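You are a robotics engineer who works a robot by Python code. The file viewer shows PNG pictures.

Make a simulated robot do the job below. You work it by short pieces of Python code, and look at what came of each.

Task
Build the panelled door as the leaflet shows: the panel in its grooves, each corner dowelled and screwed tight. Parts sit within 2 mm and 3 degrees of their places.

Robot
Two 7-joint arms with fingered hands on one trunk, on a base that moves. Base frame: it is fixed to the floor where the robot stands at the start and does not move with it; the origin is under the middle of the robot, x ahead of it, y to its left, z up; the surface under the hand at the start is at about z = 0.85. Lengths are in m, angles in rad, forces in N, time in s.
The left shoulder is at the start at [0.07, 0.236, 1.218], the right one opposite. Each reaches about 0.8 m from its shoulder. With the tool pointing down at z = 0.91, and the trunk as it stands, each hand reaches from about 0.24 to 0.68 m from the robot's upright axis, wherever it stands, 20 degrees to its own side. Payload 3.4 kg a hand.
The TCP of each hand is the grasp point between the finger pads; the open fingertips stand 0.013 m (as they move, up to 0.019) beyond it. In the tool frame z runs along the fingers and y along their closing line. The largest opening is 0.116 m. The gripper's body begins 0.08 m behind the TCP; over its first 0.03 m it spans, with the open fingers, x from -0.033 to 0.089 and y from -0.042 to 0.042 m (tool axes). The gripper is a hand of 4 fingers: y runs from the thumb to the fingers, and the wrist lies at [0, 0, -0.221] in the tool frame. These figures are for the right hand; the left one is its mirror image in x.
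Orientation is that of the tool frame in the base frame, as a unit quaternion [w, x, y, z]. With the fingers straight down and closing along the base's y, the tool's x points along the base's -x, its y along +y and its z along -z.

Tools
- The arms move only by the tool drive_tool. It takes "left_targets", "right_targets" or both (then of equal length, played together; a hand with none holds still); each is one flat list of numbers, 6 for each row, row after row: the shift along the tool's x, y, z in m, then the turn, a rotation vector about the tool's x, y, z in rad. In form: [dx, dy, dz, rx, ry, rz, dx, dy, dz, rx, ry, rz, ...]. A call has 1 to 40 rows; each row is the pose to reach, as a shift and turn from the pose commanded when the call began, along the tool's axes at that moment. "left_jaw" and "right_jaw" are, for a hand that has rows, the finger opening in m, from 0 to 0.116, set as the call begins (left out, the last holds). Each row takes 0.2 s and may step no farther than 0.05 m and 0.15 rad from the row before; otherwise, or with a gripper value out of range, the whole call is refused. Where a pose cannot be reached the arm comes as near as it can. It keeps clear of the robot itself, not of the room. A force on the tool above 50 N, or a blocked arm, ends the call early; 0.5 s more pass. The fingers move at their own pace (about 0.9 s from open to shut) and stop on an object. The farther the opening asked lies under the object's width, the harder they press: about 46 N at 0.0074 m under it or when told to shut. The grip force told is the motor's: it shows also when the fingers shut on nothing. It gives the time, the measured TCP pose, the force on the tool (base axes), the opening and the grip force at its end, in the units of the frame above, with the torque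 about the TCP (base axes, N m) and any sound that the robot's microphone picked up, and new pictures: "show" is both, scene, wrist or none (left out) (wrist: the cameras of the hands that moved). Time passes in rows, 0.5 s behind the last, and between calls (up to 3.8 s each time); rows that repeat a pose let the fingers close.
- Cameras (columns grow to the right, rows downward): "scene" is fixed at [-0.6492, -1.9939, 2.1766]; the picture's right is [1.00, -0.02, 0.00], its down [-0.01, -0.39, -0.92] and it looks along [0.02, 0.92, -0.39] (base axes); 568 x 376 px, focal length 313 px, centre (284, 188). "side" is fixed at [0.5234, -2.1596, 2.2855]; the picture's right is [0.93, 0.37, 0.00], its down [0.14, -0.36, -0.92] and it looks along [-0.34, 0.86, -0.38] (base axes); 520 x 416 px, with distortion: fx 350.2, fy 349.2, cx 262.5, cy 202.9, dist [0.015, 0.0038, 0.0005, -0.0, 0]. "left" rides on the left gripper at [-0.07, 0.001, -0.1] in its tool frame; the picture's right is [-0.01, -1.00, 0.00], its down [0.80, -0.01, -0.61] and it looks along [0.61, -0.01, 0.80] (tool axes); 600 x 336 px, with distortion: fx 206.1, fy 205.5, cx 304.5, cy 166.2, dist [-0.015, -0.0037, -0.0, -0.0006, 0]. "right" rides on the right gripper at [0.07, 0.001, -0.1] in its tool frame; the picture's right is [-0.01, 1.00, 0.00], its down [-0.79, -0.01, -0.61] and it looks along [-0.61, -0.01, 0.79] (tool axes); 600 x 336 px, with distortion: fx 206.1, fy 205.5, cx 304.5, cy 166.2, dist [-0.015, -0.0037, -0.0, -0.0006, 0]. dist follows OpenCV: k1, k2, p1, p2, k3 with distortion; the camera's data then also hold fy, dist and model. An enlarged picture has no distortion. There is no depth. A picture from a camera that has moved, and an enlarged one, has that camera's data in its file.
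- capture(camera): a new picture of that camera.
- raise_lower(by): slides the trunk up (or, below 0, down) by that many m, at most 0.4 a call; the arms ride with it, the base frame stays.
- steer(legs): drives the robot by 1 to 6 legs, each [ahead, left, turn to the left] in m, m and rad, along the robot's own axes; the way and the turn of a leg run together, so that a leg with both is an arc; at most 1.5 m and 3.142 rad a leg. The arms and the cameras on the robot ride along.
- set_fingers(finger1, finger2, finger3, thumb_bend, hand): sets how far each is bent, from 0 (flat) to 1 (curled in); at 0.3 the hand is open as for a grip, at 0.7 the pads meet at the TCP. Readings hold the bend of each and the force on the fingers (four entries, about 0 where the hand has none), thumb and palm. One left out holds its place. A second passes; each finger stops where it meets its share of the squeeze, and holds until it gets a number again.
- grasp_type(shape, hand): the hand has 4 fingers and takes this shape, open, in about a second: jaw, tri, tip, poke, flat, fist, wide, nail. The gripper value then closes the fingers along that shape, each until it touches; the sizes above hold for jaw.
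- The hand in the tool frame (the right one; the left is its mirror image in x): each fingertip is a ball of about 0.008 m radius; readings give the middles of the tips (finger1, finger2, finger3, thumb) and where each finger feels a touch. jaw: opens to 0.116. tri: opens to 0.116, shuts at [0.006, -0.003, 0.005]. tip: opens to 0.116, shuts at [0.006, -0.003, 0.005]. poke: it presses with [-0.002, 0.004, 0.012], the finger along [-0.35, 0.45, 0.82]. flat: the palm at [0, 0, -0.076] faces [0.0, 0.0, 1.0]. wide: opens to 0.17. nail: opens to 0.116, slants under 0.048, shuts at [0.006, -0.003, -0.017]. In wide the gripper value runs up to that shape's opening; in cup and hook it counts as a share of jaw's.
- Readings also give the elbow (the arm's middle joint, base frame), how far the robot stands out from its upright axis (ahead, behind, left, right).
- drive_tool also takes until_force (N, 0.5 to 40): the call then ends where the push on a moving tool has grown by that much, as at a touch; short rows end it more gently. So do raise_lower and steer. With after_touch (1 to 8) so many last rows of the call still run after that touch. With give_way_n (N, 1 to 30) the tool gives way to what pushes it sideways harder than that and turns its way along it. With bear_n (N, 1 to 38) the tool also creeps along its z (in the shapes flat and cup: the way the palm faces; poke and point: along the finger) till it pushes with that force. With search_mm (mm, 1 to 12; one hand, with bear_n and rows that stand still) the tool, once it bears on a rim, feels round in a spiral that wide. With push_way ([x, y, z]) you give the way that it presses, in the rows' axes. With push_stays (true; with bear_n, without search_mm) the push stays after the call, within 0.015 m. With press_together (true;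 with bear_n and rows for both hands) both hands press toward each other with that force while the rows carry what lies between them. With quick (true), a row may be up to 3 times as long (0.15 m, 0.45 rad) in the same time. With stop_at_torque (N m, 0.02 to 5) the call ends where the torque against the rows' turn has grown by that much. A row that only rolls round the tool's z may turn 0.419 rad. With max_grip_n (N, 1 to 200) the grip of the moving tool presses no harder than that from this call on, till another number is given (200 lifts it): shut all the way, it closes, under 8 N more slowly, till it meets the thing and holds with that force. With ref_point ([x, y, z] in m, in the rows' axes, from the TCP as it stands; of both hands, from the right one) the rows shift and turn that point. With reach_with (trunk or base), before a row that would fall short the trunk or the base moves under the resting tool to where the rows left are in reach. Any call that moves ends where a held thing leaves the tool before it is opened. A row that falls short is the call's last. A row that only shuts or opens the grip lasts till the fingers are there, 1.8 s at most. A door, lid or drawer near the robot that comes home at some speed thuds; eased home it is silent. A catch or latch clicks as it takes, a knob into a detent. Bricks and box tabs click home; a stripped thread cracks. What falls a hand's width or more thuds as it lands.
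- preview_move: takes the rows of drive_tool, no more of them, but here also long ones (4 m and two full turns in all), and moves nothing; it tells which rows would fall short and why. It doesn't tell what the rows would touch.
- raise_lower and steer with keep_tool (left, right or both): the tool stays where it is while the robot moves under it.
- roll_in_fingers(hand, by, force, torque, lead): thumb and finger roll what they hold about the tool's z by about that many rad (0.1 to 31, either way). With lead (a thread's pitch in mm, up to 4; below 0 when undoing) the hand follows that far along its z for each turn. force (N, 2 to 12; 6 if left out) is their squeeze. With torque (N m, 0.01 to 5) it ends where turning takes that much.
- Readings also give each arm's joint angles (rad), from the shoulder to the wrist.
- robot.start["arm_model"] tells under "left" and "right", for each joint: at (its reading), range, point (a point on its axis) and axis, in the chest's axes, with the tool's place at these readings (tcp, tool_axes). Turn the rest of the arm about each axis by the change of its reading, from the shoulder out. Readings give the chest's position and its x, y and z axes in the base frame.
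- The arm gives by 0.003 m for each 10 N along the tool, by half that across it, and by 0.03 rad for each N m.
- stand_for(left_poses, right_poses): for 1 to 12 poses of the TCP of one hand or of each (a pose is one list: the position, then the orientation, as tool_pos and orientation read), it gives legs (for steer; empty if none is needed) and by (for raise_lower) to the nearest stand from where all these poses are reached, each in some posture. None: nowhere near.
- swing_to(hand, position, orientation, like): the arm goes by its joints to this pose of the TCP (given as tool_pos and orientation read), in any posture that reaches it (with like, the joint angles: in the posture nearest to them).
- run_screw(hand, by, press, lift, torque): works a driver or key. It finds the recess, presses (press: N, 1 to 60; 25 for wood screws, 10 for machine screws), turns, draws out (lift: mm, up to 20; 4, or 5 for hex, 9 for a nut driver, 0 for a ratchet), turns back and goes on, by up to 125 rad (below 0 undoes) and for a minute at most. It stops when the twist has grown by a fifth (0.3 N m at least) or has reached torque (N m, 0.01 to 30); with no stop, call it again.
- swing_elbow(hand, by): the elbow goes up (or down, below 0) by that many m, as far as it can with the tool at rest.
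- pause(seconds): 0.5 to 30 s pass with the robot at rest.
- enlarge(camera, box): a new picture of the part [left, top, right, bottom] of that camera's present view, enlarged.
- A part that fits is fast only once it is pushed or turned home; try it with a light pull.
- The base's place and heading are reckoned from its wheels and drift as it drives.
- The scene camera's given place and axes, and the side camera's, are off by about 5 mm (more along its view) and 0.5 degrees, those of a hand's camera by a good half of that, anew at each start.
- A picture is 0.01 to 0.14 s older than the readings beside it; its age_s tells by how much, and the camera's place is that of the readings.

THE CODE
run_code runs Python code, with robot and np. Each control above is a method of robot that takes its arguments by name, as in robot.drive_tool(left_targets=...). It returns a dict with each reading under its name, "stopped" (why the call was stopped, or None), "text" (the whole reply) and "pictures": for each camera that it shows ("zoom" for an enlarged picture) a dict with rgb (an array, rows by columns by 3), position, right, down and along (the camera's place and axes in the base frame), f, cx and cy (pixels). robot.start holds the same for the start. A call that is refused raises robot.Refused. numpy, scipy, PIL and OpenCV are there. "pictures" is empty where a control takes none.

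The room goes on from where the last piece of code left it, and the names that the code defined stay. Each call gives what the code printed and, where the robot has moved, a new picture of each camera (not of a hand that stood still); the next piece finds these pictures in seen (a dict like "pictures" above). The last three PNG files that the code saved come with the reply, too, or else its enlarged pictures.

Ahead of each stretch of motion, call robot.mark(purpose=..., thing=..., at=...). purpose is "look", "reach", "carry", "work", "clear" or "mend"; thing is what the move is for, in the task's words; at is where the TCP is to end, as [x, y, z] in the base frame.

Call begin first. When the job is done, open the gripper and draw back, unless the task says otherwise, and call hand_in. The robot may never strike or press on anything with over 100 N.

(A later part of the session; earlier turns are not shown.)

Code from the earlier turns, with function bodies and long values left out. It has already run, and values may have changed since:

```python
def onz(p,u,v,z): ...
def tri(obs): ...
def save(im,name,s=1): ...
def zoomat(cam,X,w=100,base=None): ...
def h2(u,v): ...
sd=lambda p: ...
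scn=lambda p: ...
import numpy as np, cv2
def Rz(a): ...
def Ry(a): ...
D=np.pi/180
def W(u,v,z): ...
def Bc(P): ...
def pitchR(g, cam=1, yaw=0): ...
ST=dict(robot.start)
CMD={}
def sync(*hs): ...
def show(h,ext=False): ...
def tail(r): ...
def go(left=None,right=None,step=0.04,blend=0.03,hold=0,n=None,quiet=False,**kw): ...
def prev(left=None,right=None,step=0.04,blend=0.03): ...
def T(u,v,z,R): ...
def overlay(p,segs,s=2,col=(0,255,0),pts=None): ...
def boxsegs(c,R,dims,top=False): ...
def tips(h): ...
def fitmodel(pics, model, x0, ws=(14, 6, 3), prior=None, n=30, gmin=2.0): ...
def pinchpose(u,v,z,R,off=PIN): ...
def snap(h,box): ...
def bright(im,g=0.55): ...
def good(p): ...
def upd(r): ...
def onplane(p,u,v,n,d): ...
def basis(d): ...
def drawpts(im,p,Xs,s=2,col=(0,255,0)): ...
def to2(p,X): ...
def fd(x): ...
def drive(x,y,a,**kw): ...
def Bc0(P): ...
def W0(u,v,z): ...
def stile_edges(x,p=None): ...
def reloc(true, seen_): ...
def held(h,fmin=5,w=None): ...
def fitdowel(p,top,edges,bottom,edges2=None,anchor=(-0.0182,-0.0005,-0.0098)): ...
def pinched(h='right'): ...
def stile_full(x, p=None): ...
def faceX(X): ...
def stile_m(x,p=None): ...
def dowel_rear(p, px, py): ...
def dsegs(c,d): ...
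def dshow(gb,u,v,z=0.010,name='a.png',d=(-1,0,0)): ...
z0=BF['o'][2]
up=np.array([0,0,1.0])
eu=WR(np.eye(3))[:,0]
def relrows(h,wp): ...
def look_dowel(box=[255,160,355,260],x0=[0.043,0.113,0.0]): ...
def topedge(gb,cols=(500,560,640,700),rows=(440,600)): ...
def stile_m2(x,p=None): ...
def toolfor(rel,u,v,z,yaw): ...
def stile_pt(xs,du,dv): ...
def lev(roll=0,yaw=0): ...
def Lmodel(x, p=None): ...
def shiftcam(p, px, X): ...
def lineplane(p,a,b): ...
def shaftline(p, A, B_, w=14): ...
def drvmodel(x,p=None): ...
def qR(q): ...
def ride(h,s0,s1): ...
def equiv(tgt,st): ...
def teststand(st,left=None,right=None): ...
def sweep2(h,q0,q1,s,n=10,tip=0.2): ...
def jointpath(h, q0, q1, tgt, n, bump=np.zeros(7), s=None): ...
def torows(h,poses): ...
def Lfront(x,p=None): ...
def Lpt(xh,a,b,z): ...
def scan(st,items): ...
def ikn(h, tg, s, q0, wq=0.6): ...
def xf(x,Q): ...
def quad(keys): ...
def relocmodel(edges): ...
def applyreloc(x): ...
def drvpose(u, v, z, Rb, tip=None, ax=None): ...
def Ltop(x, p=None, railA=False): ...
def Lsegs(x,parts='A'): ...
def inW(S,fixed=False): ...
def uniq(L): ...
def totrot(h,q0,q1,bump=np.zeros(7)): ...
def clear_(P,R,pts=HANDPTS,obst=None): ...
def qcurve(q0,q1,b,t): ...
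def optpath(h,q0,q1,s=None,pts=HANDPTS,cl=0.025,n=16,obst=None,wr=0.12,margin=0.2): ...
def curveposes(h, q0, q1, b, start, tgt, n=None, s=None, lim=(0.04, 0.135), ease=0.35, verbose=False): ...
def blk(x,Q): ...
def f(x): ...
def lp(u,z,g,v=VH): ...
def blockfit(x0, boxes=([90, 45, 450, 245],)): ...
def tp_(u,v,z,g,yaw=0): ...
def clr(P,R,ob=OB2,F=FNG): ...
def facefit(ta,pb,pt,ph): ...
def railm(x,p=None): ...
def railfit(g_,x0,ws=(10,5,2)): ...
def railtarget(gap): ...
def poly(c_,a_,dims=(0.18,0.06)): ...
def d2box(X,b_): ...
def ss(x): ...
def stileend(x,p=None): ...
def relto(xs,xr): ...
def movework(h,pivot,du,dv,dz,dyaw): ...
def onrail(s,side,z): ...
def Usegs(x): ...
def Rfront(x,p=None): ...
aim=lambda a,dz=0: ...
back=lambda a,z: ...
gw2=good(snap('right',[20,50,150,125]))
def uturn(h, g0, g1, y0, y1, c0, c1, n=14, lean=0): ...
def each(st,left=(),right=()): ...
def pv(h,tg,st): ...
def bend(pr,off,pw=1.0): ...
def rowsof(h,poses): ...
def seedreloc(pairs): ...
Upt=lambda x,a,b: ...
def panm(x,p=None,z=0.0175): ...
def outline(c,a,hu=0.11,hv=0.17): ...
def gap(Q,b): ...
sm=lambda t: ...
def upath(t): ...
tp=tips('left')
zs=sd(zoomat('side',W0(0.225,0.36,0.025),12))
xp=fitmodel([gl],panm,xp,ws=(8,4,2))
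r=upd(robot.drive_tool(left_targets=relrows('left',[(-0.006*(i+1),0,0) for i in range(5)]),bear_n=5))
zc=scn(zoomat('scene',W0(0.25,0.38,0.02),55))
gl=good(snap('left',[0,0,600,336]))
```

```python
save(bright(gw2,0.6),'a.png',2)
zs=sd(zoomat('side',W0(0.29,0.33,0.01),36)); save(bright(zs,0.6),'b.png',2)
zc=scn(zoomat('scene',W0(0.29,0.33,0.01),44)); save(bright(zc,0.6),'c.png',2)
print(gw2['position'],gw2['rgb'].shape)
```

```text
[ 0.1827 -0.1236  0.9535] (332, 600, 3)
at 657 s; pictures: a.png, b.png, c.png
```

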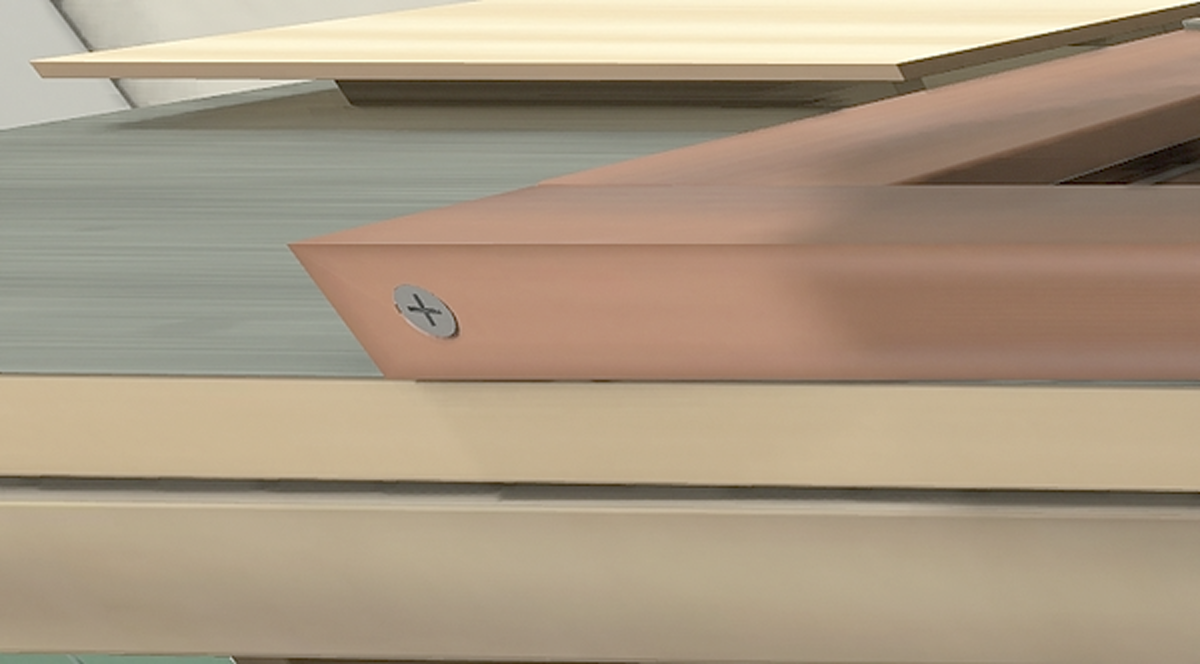

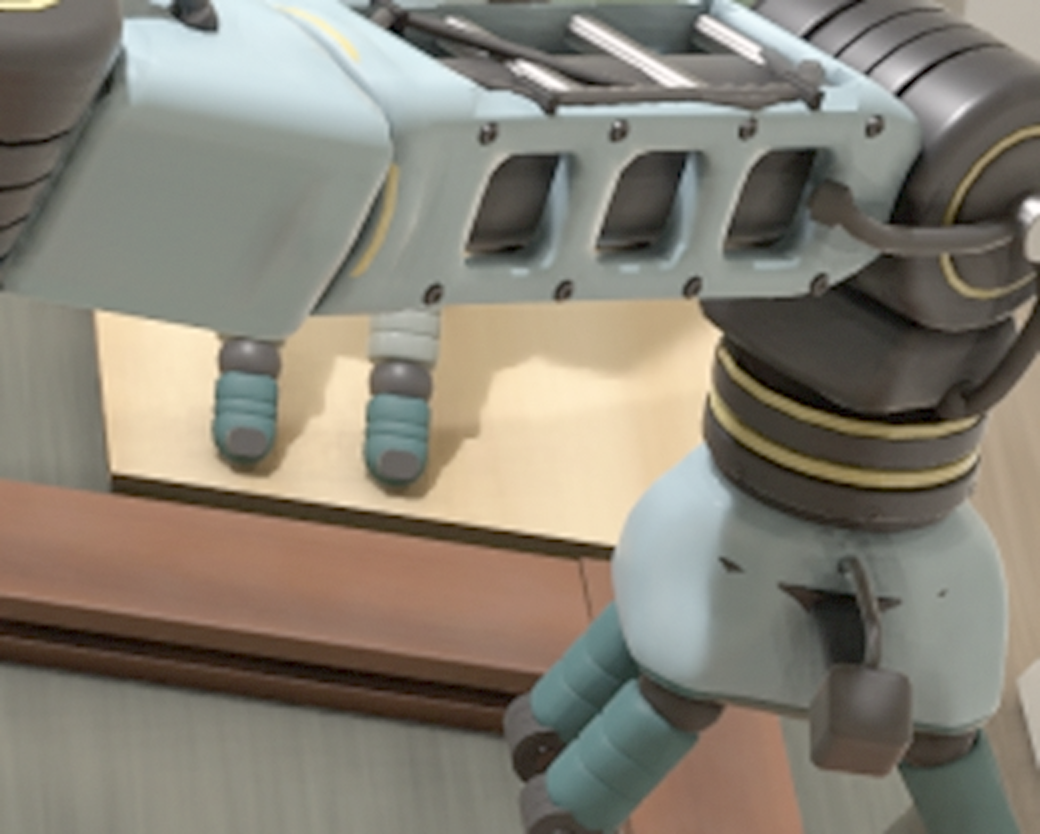

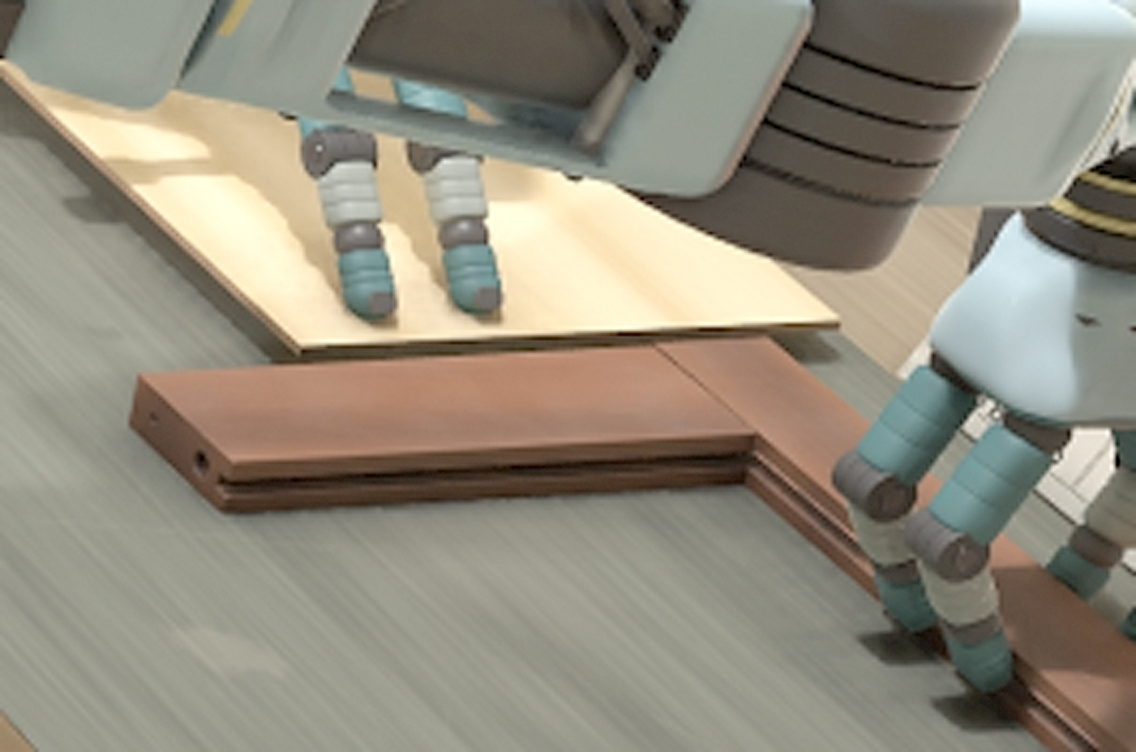

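```python
oB=np.array([0.4337,-0.0078,0.8715]); aB=np.radians(3.89976); Bo=lambda P:(P-oB)@Rz(aB)
for dzz in (0,0.001,0.002):
    print(dzz,'panel L',Bo(onz(gw2,*h2(31,60),z0+0.0175+dzz)),'R',Bo(onz(gw2,*h2(900,65),z0+0.0175+dzz)),'Lb',Bo(onz(gw2,*h2(42,77),z0+0.0135+dzz)),'pad L',Bo(onz(gw2,*h2(352,106),z0+dzz)),'pad R?',Bo(onz(gw2,*h2(903,108),z0+dzz)))
n_=Rz(aB)[:,0]
for u in (0.193,0.197):
    d=(oB+u*n_)@n_; print(u,[Bo(onplane(gw2,*h2(*px),n_,d)) for px in [(31,60),(42,77),(900,65),(905,80)]])
for u in (0.215,0.222,0.23):
    d=(oB+u*n_)@n_; print(u,[Bo(onplane(gw2,*h2(*px),n_,d)) for px in [(352,106),(334,80),(893,84)]])
```

```text
0 panel L [0.1908 0.541  0.0175] R [0.1874 0.3076 0.0175] Lb [0.192  0.5433 0.0135] pad L [0.2351 0.5182 0.    ] pad R? [0.2358 0.3571 0.    ]
0.001 panel L [0.1838 0.5311 0.0185] R [0.1805 0.3013 0.0185] Lb [0.1854 0.5339 0.0145] pad L [0.2291 0.5106 0.001 ] pad R? [0.2297 0.3515 0.001 ]
0.002 panel L [0.1769 0.5212 0.0195] R [0.1736 0.295  0.0195] Lb [0.1788 0.5245 0.0155] pad L [0.2231 0.5031 0.002 ] pad R? [0.2237 0.3459 0.002 ]
0.193 [array([0.193 , 0.5441, 0.0172]), array([0.193 , 0.5448, 0.0133]), array([0.193 , 0.3127, 0.0167]), array([0.193 , 0.3134, 0.0134])]
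0.197 [array([0.197 , 0.5498, 0.0166]), array([0.197 , 0.5505, 0.0127]), array([0.197 , 0.3163, 0.0161]), array([0.197 , 0.317 , 0.0128])]
0.215 [array([0.215 , 0.4931, 0.0033]), array([0.215 , 0.4931, 0.0095]), array([0.215 , 0.3373, 0.0091])]
0.222 [array([0.222 , 0.5018, 0.0022]), array([0.222 , 0.5018, 0.0085]), array([0.222 , 0.3437, 0.008 ])]
0.23 [array([0.23  , 0.5118, 0.0008]), array([0.23  , 0.5118, 0.0072]), array([0.23  , 0.3511, 0.0068])]
at 657 s; pictures: none, as the robot has not moved
```

```python
PLW=np.array([-0.019,0,-0.0135]); vh=0.4365
sync('left'); P,R=CMD['left']
wl=[(P+0.012*up+0.004*eu,R),pinchpose(0.33,vh,0.042,pitchR(22*D,1),PLW),pinchpose(0.398,vh,0.036,pitchR(35*D,1),PLW),pinchpose(0.399,vh,0.0165,pitchR(35*D,1),PLW)]
r=prev(left=wl,step=0.022,blend=0.01); assert r['text'].startswith('every row is in reach')
robot.mark(purpose='reach',thing='far edge of the panel',at=list(wl[-1][0]))
r=go(left=wl,step=0.022,blend=0.01); show('left',1); print([Bc(t).round(4) for t in tips('left')])
zs=sd(zoomat('side',W0(0.37,0.42,0.03),44)); save(bright(zs,0.8),'b.png',2)
zc=scn(zoomat('scene',W0(0.37,0.40,0.03),50)); save(bright(zc,0.8),'c.png',2)
gl=good(snap('left',[0,0,600,336])); save(overlay(gl,panm(xp),2,pts=tips('left')),'a.png')
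```

```text
every row is in reach | left fingertips at the last pose, as now bent (base frame): [[0.803, 0.376, 0.885], [0.834, 0.379, 0.907], [0.815, 0.567, 0.907], [0.784, 0.565, 0.885]]
left B [0.4227 0.4373 0.0114] z [ 0.571  0.004 -0.821] x [0.821 0.002 0.571] F [ 0.2 -0.  -0.7] T [ 0.02 -0.04 -0.01] w 0.1697 gf 0.1 q [ 1.12  0.27 -1.25  0.71  0.9  -0.79 -1.13]
   err mm [ 0.4  0.8 -4.9] rot [0.002 0.003 0.004]
stopped: None | left joints allow a turn about the tool's z of: [1.92, -4.538] | stops so far: 1, the hardest at 51 N
left B [0.4227 0.4373 0.0114] z [ 0.571  0.004 -0.821] x [0.821 0.002 0.571] F [ 0.2 -0.  -0.7] T [ 0.02 -0.04 -0.01] w 0.1697 gf 0.1 q [ 1.12  0.27 -1.25  0.71  0.9  -0.79 -1.13]
   tips [[-0.0188, 0.0941, -0.0133], [0.0189, 0.0936, -0.0132], [0.0191, -0.0941, -0.0139], [-0.0188, -0.0943, -0.0146]] bend [0.0, 0.0, 0.0, 0.0] ff [0.1, 0.1, 0.0, 0.0, 0.1, 0.1]
[array([0.4001, 0.3431, 0.0114]), array([0.4311, 0.3437, 0.0329]), array([0.4301, 0.5314, 0.0339]), array([0.3986, 0.5315, 0.0128])]
at 661 s; pictures: scene, left, side, b.png, c.png, a.png
```

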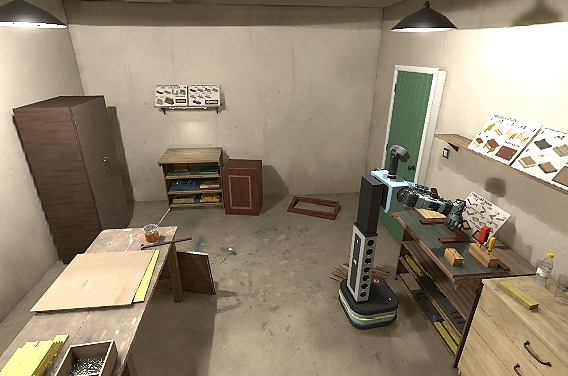

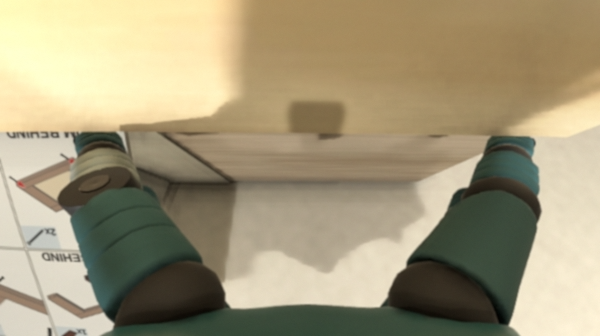

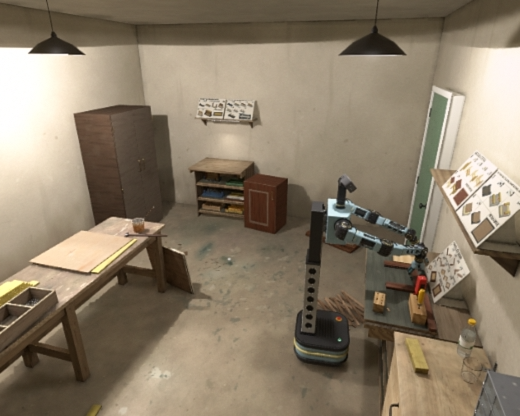

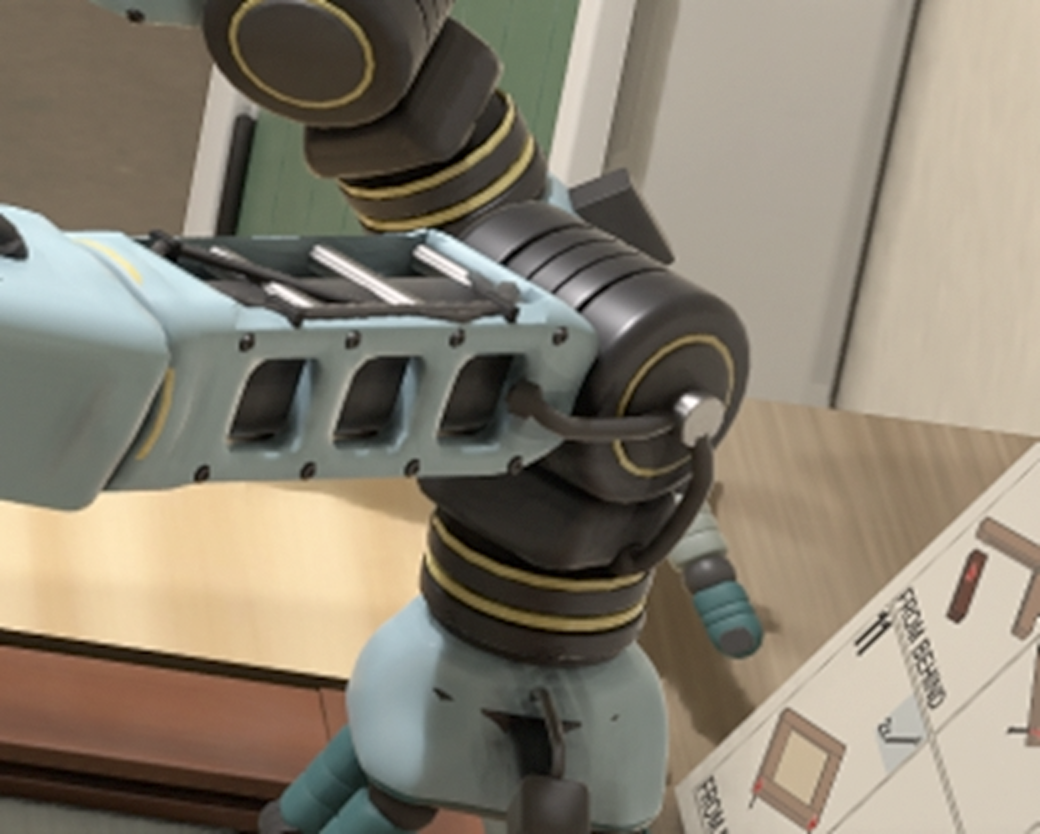

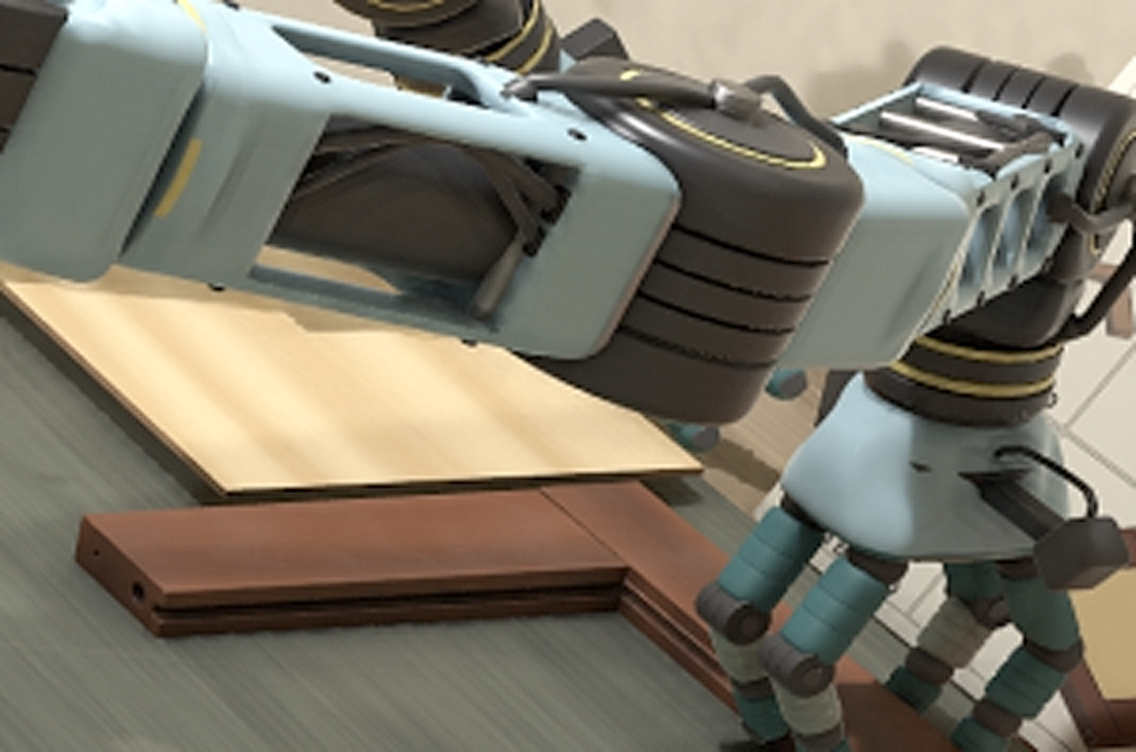

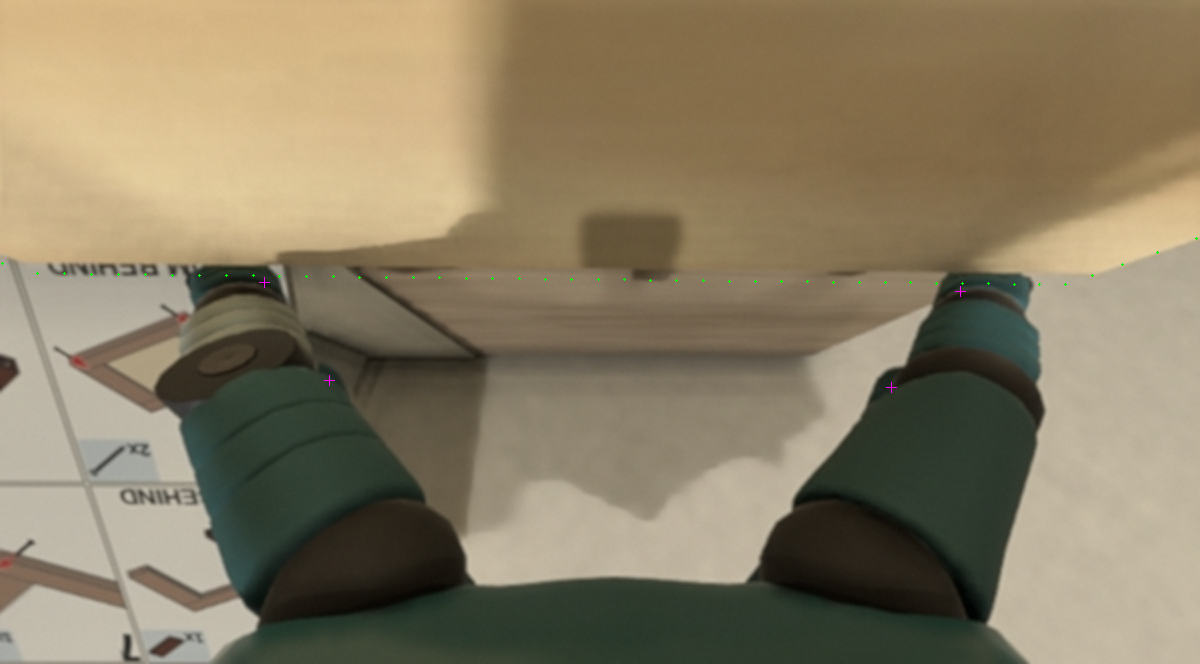

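```python
sync('left')
robot.mark(purpose='carry',thing='panel, drawn off its riser to the front edge',at=list(W(0.145,0.436,0.0)))
r=go(left=[pinchpose(0.385,vh+0.001,0.0145,pitchR(33*D,1),PLW),pinchpose(0.325,vh+0.001,0.0145,pitchR(20*D,1),PLW)],step=0.008,blend=0.005,until_force=5); show('left',1); print([Bc(t).round(4) for t in tips('left')])
zs=sd(zoomat('side',W0(0.27,0.42,0.02),60)); save(bright(zs,0.8),'b.png',2)
zc=scn(zoomat('scene',W0(0.27,0.40,0.02),66)); save(bright(zc,0.8),'c.png',2)
gl=good(snap('left',[0,0,600,336])); save(gl,'a.png',2)
```

```text
left B [0.3468 0.4369 0.0088] z [ 0.347 -0.003 -0.938] x [0.938 0.001 0.347] F [-0.3 -0.8  0.6] T [0.02 0.01 0.02] w 0.1697 gf 0.1 q [ 1.12  0.45 -1.29  1.04  1.01 -1.11 -1.06]
   err mm [-0.7 -0.6  0.5] rot [-0.003 -0.005 -0.   ]
stopped: None | left joints allow a turn about the tool's z of: [1.92, -4.712] | stops so far: 1, the hardest at 51 N
left B [0.3468 0.4369 0.0088] z [ 0.347 -0.003 -0.938] x [0.938 0.001 0.347] F [-0.3 -0.8  0.6] T [0.02 0.01 0.02] w 0.1697 gf 0.1 q [ 1.12  0.45 -1.29  1.04  1.01 -1.11 -1.06]
   tips [[-0.0188, 0.0941, -0.0133], [0.0189, 0.0936, -0.0132], [0.0191, -0.0941, -0.0139], [-0.0188, -0.0943, -0.0146]] bend [0.0, 0.0, 0.0, 0.0] ff [0.0, 0.0, 0.0, 0.0, 0.1, 0.0]
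[array([0.3245, 0.3428, 0.015 ]), array([0.3599, 0.3434, 0.028 ]), array([0.3599, 0.5311, 0.0282]), array([0.3241, 0.5312, 0.0157])]
at 664 s; pictures: scene, left, side, b.png, c.png, a.png
```

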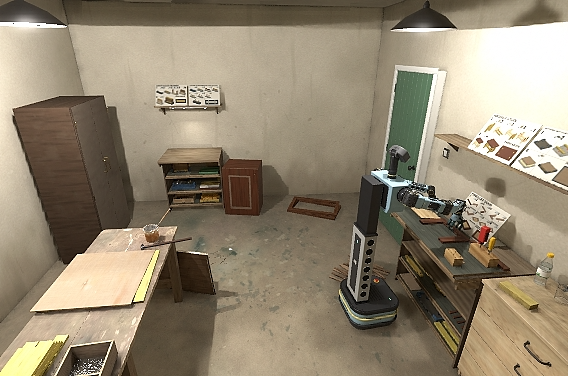

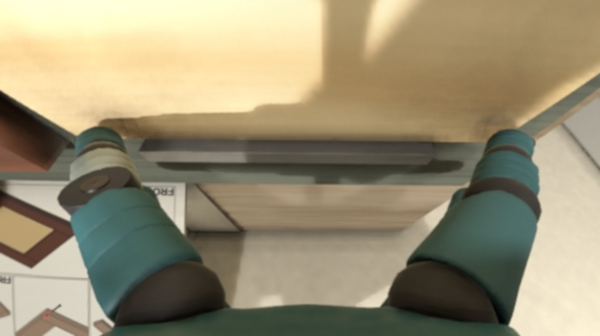

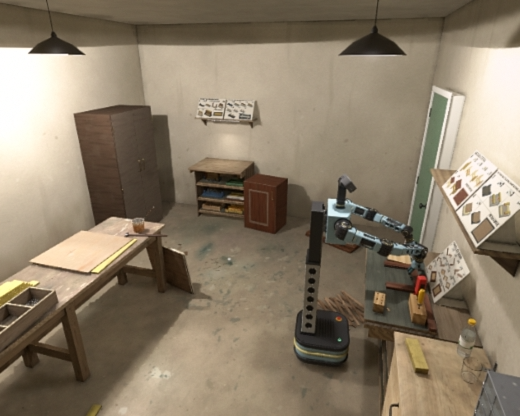

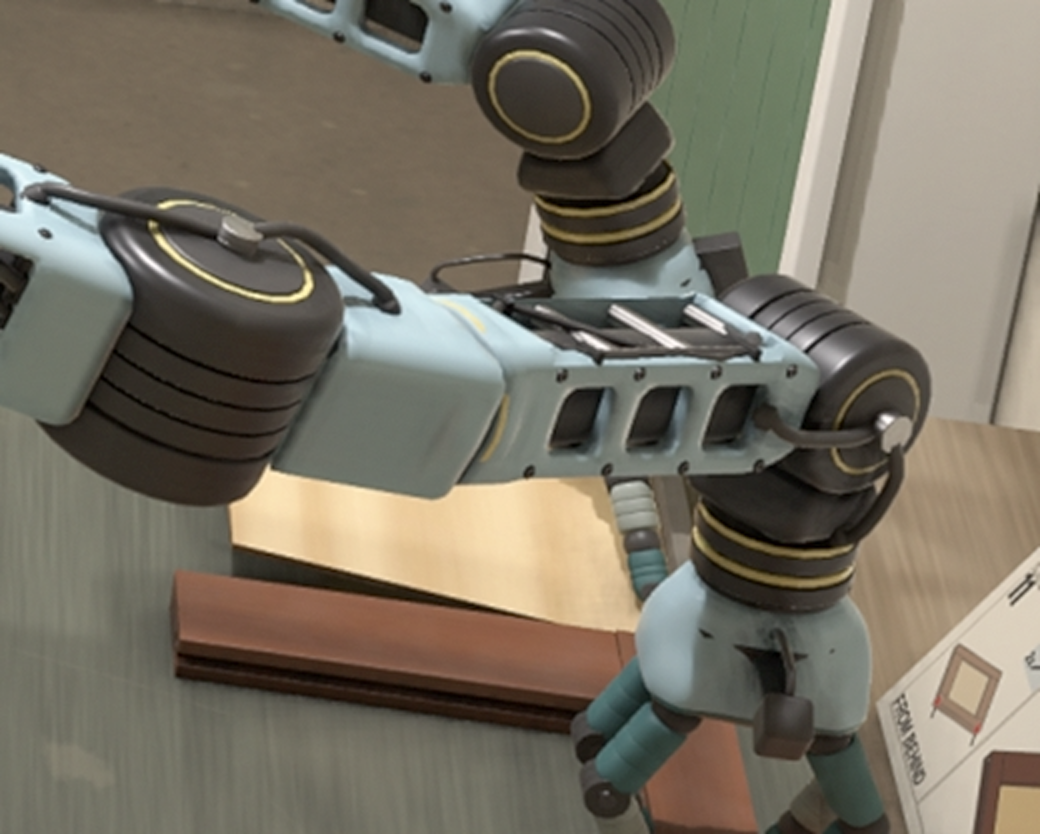

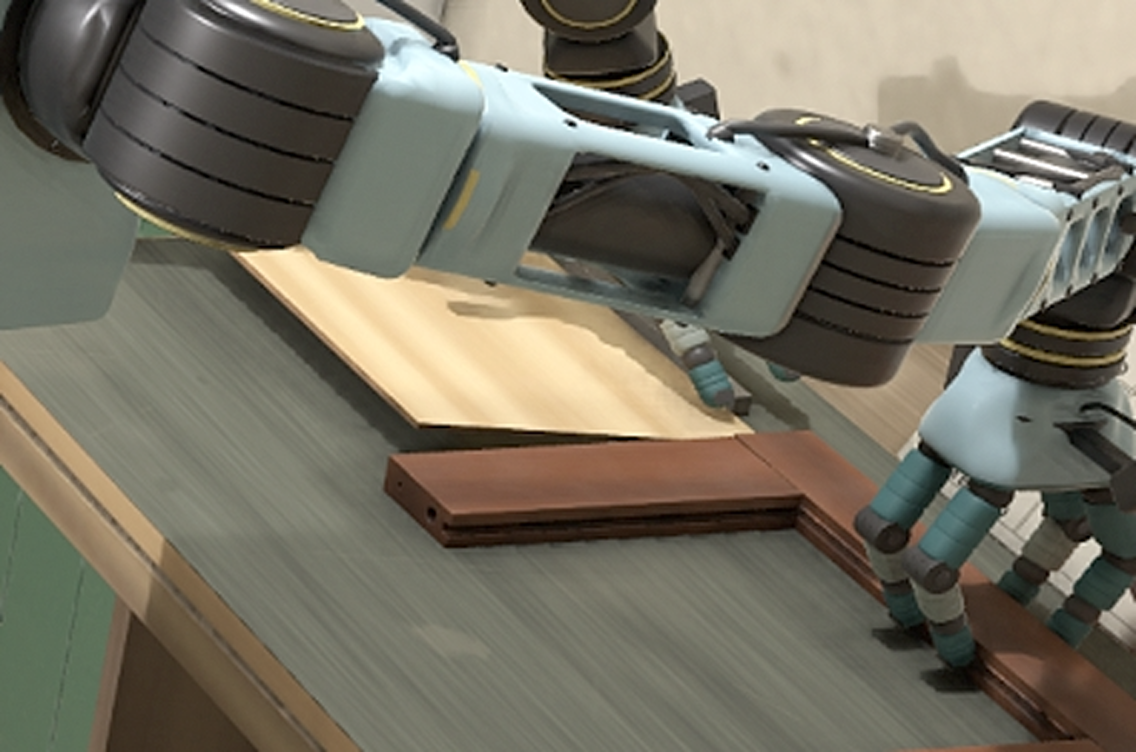

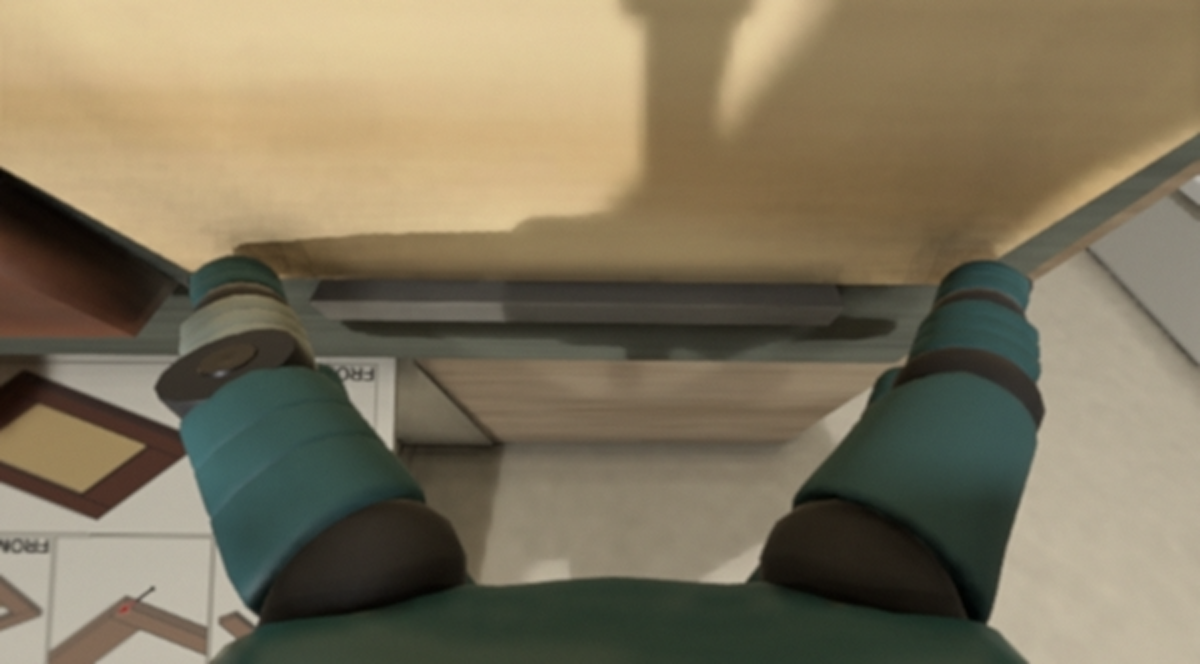

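```python
def panR(x): return Rz(x[2])@Ry(x[4])
def pansegs(x,F=None,top=True):
    # x: u,v,yaw,z(centre),pitch (positive: far edge down)
    F=F or W; c=np.array([x[0],x[1],x[3]]); S=boxsegs(c,panR(x),(0.19,0.23,0.004),top=top); return [(F(*a),F(*b)) for a,b in S]
zs=sd(zoomat('side',W0(0.24,0.36,0.02),40)); zc=scn(zoomat('scene',W0(0.24,0.36,0.02),50))
print('near right corner',Bc0(tri([(zs0:=sd(zoomat('side',W0(0.27,0.42,0.02),60)),*h2(233,546)),(scn(zoomat('scene',W0(0.27,0.40,0.02),66)),*h2(417,424))])[0]))
x5=fitmodel([zs,zc,gl],lambda x,p=None: pansegs(x,W if p is gl else W0),np.array([0.235,0.428,0,0.015,0.13]),ws=(14,8,4,2),prior=[1,1,1,1,1])
print('batten top', [Bc(onz(gl,*h2(*px),z0+0.0135)).round(4) for px in [(312,300),(347,321),(828,325),(843,305)]],'foot',[Bc(onz(gl,*h2(*px),z0)).round(4) for px in [(322,283),(835,287)]])
save(overlay(gl,pansegs(x5),2),'a.png'); save(overlay(zs,pansegs(x5,W0),2),'b.png'); save(overlay(zc,pansegs(x5,W0),2),'c.png')
```

```text
near right corner [0.1503 0.3125 0.0269]
fit [0.2408 0.4281 0.0258 0.0156 0.1301] n 108 inl 92 med 0.29
batten top [array([0.3349, 0.3515, 0.0135]), array([0.346 , 0.3552, 0.0135]), array([0.345 , 0.5087, 0.0135]), array([0.3342, 0.5075, 0.0135])] foot [array([0.3437, 0.3431, 0.    ]), array([0.3424, 0.5139, 0.    ])]
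at 664 s; pictures: a.png, b.png, c.png
```

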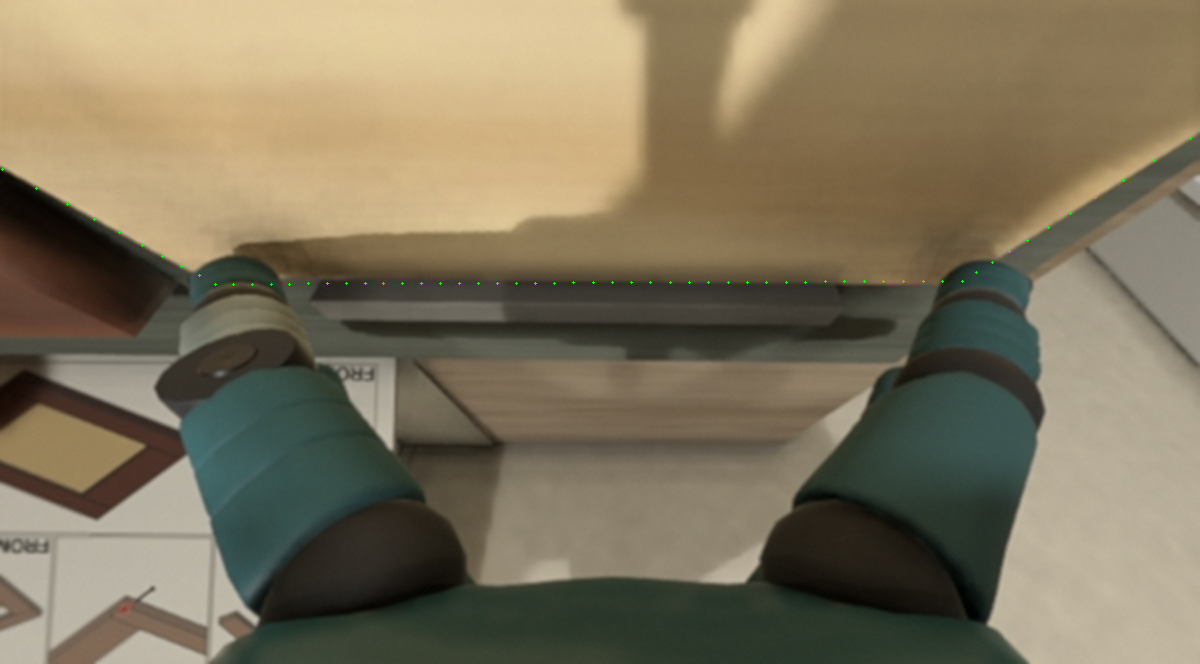

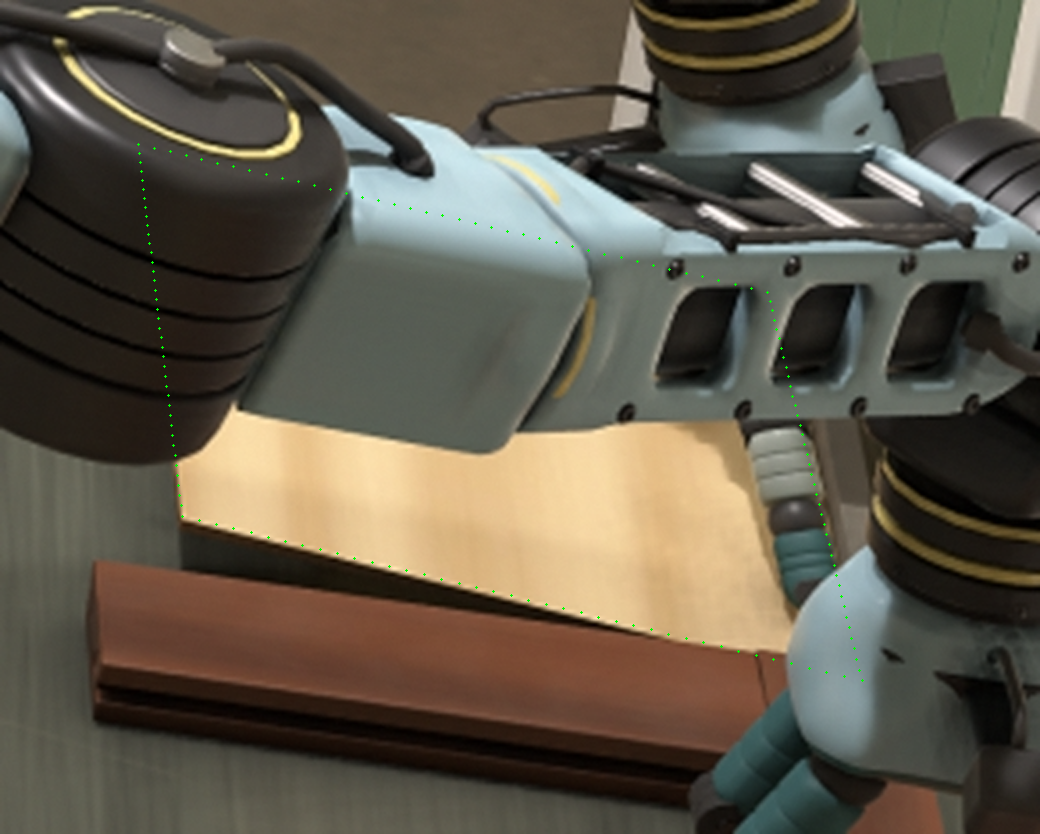

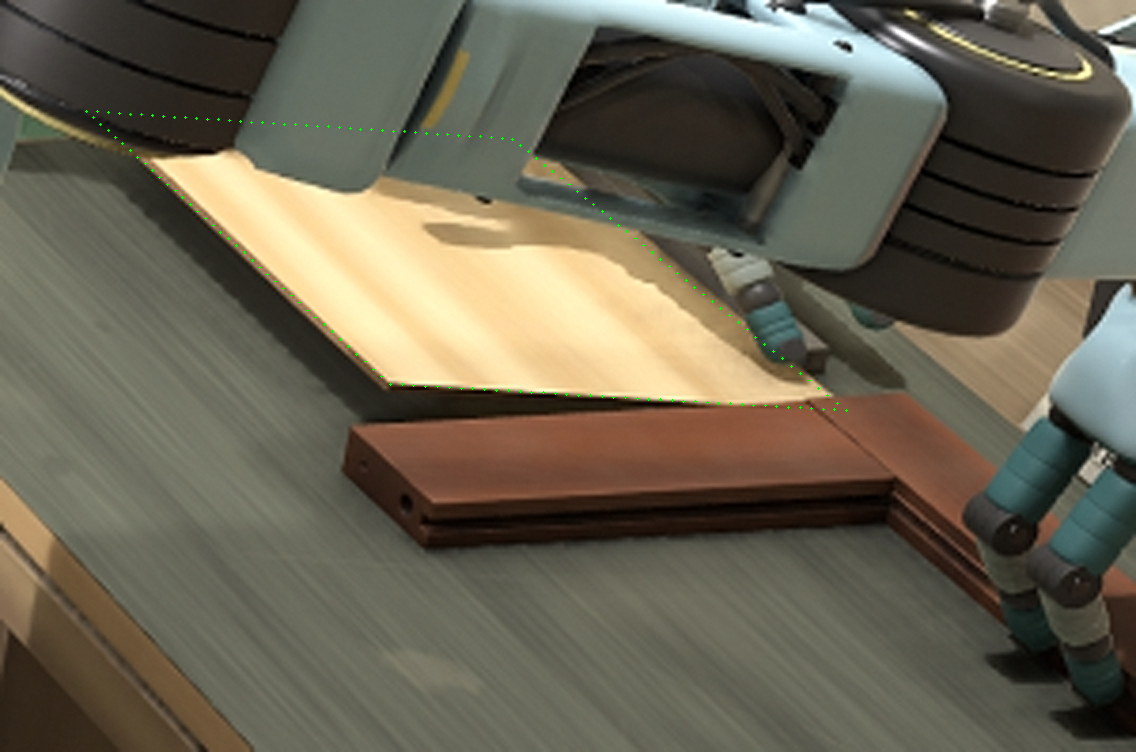

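```python
vh=0.431; hk=lambda u,z,g: pinchpose(u,vh,z,pitchR(g*D,1),PLW)
sync('left')
robot.mark(purpose='mend',thing='panel: hook its far edge again',at=list(hk(0.347,0.008,20)[0]))
r=go(left=[hk(0.347,0.0165,20),hk(0.348,0.0075,20)],step=0.012,blend=0.005); print([Bc(t).round(4) for t in tips('left')],ST['left_finger forces'])
gl=good(snap('left',[0,60,600,260])); save(gl,'a.png',2)
zc=scn(zoomat('scene',W0(0.31,0.35,0.02),30)); save(bright(zc,0.8),'c.png',2)
```

```text
left B [0.3692 0.4303 0.0026] z [ 0.335 -0.006 -0.942] x [0.942 0.001 0.335] F [-0.1 -1.   1.3] T [-0.07 -0.    0.03] w 0.1697 gf 0.1 q [ 1.15  0.3  -1.27  0.78  1.04 -1.07 -1.18]
   err mm [-1.3 -0.7  1.3] rot [-0.006  0.007 -0.001]
stopped: None | left joints allow a turn about the tool's z of: [1.745, -4.363] | stops so far: 1, the hardest at 51 N
[array([0.3465, 0.3353, 0.0099]), array([0.3825, 0.3368, 0.022 ]), array([0.3826, 0.5245, 0.0215]), array([0.3466, 0.5247, 0.0094])] [0.8, 0.0, 0.1, 0.1, 0.0, 0.0]
at 665 s; pictures: scene, left, side, a.png, c.png
```

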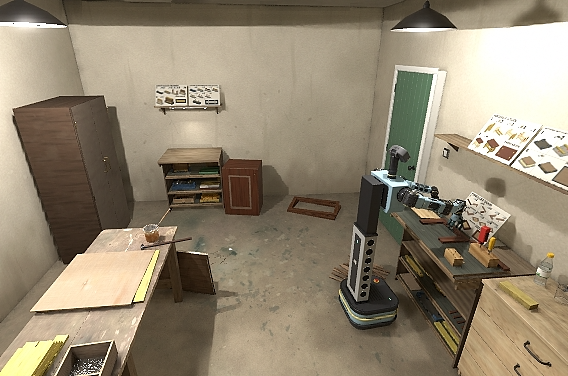

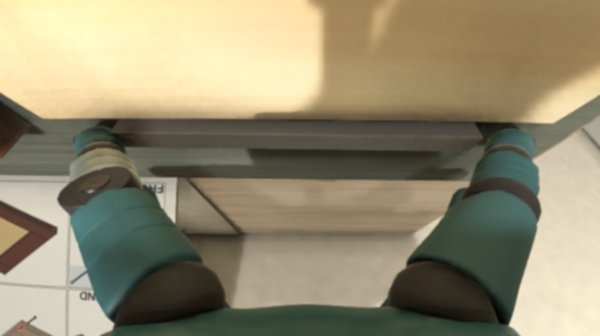

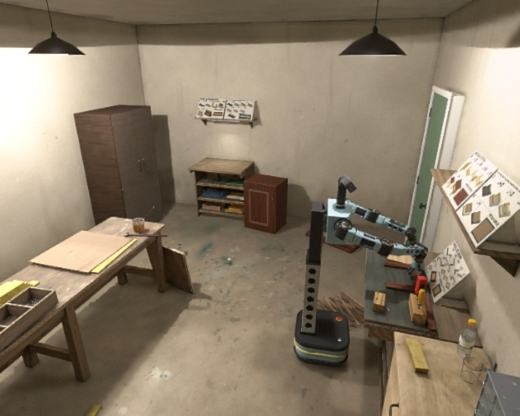

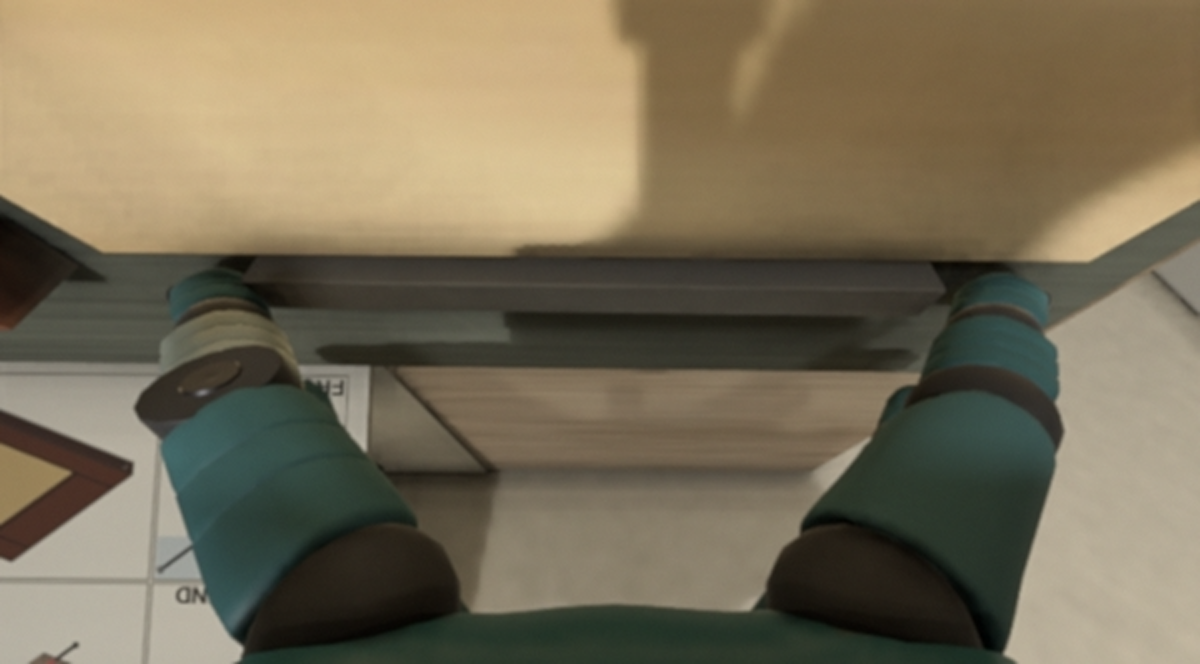

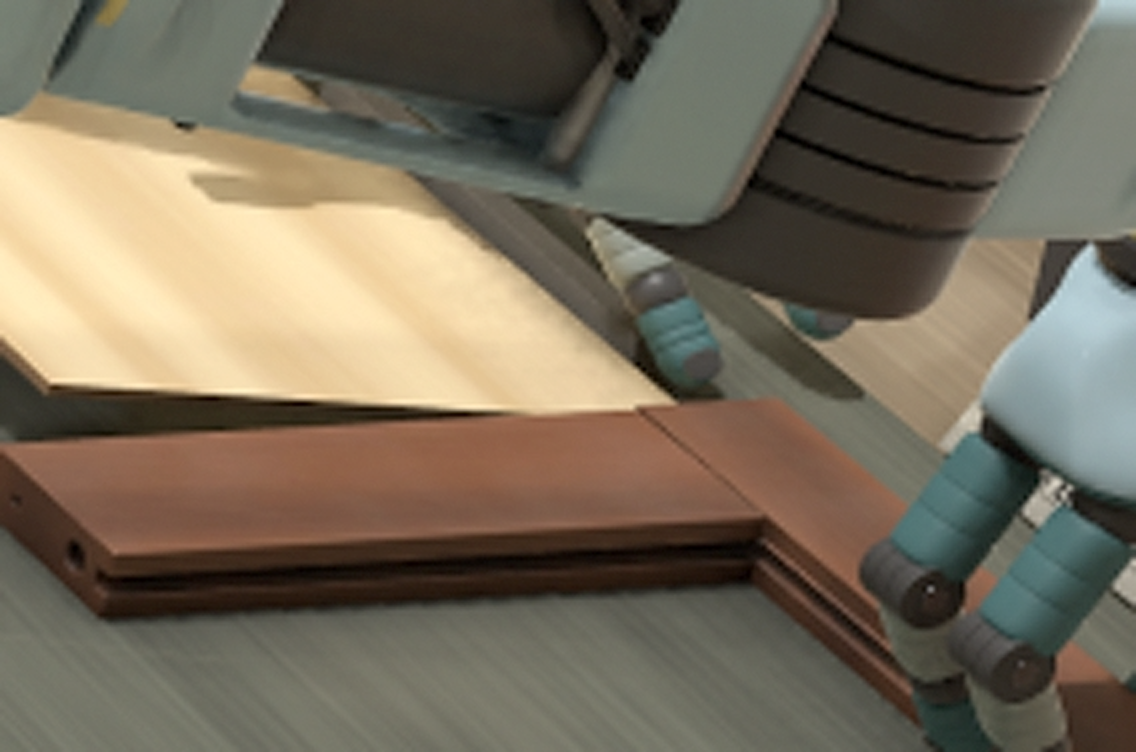

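```python
sync('left'); vh=0.4303
robot.mark(purpose='carry',thing='panel, drawn off its battens to the front edge',at=list(W(0.145,0.431,0.0)))
wl=[hk(0.344,0.0077,20),hk(0.331,0.0077,19),hk(0.318,0.0135,18),hk(0.262,0.0135,12),hk(0.243,0.008,10),hk(0.205,0.0077,8)]
r=go(left=wl,step=0.007,blend=0.003); print([Bc(t).round(4) for t in tips('left')],ST['left_finger forces'])
gl=good(snap('left',[0,0,600,336])); save(gl,'a.png',2)
zs=sd(zoomat('side',W0(0.15,0.40,0.02),60)); zc=scn(zoomat('scene',W0(0.15,0.40,0.02),66)); save(zs,'b.png',2); save(zc,'c.png',2)
```

```text
left B [0.2287 0.4311 0.0065] z [ 0.14   0.001 -0.99 ] x [0.99  0.001 0.14 ] F [ 4.6  1.  23.8] T [0.02 0.39 0.  ] w 0.1677 gf 0.1 q [ 1.04  0.69 -1.31  1.51  1.08 -1.35 -0.87]
   err mm [3.  0.8 9.5] rot [ 0.001 -0.001  0.001]
stopped: None | left joints allow a turn about the tool's z of: [2.094, -4.712] | stops so far: 1, the hardest at 51 N
[array([0.2082, 0.3382, 0.0159]), array([0.2456, 0.3368, 0.0229]), array([0.2456, 0.5252, 0.023 ]), array([0.2076, 0.524 , 0.0153])] [10.4, 1.2, 0.5, 0.1, 11.3, 0.0]
at 671 s; pictures: scene, left, side, a.png, b.png, c.png
```

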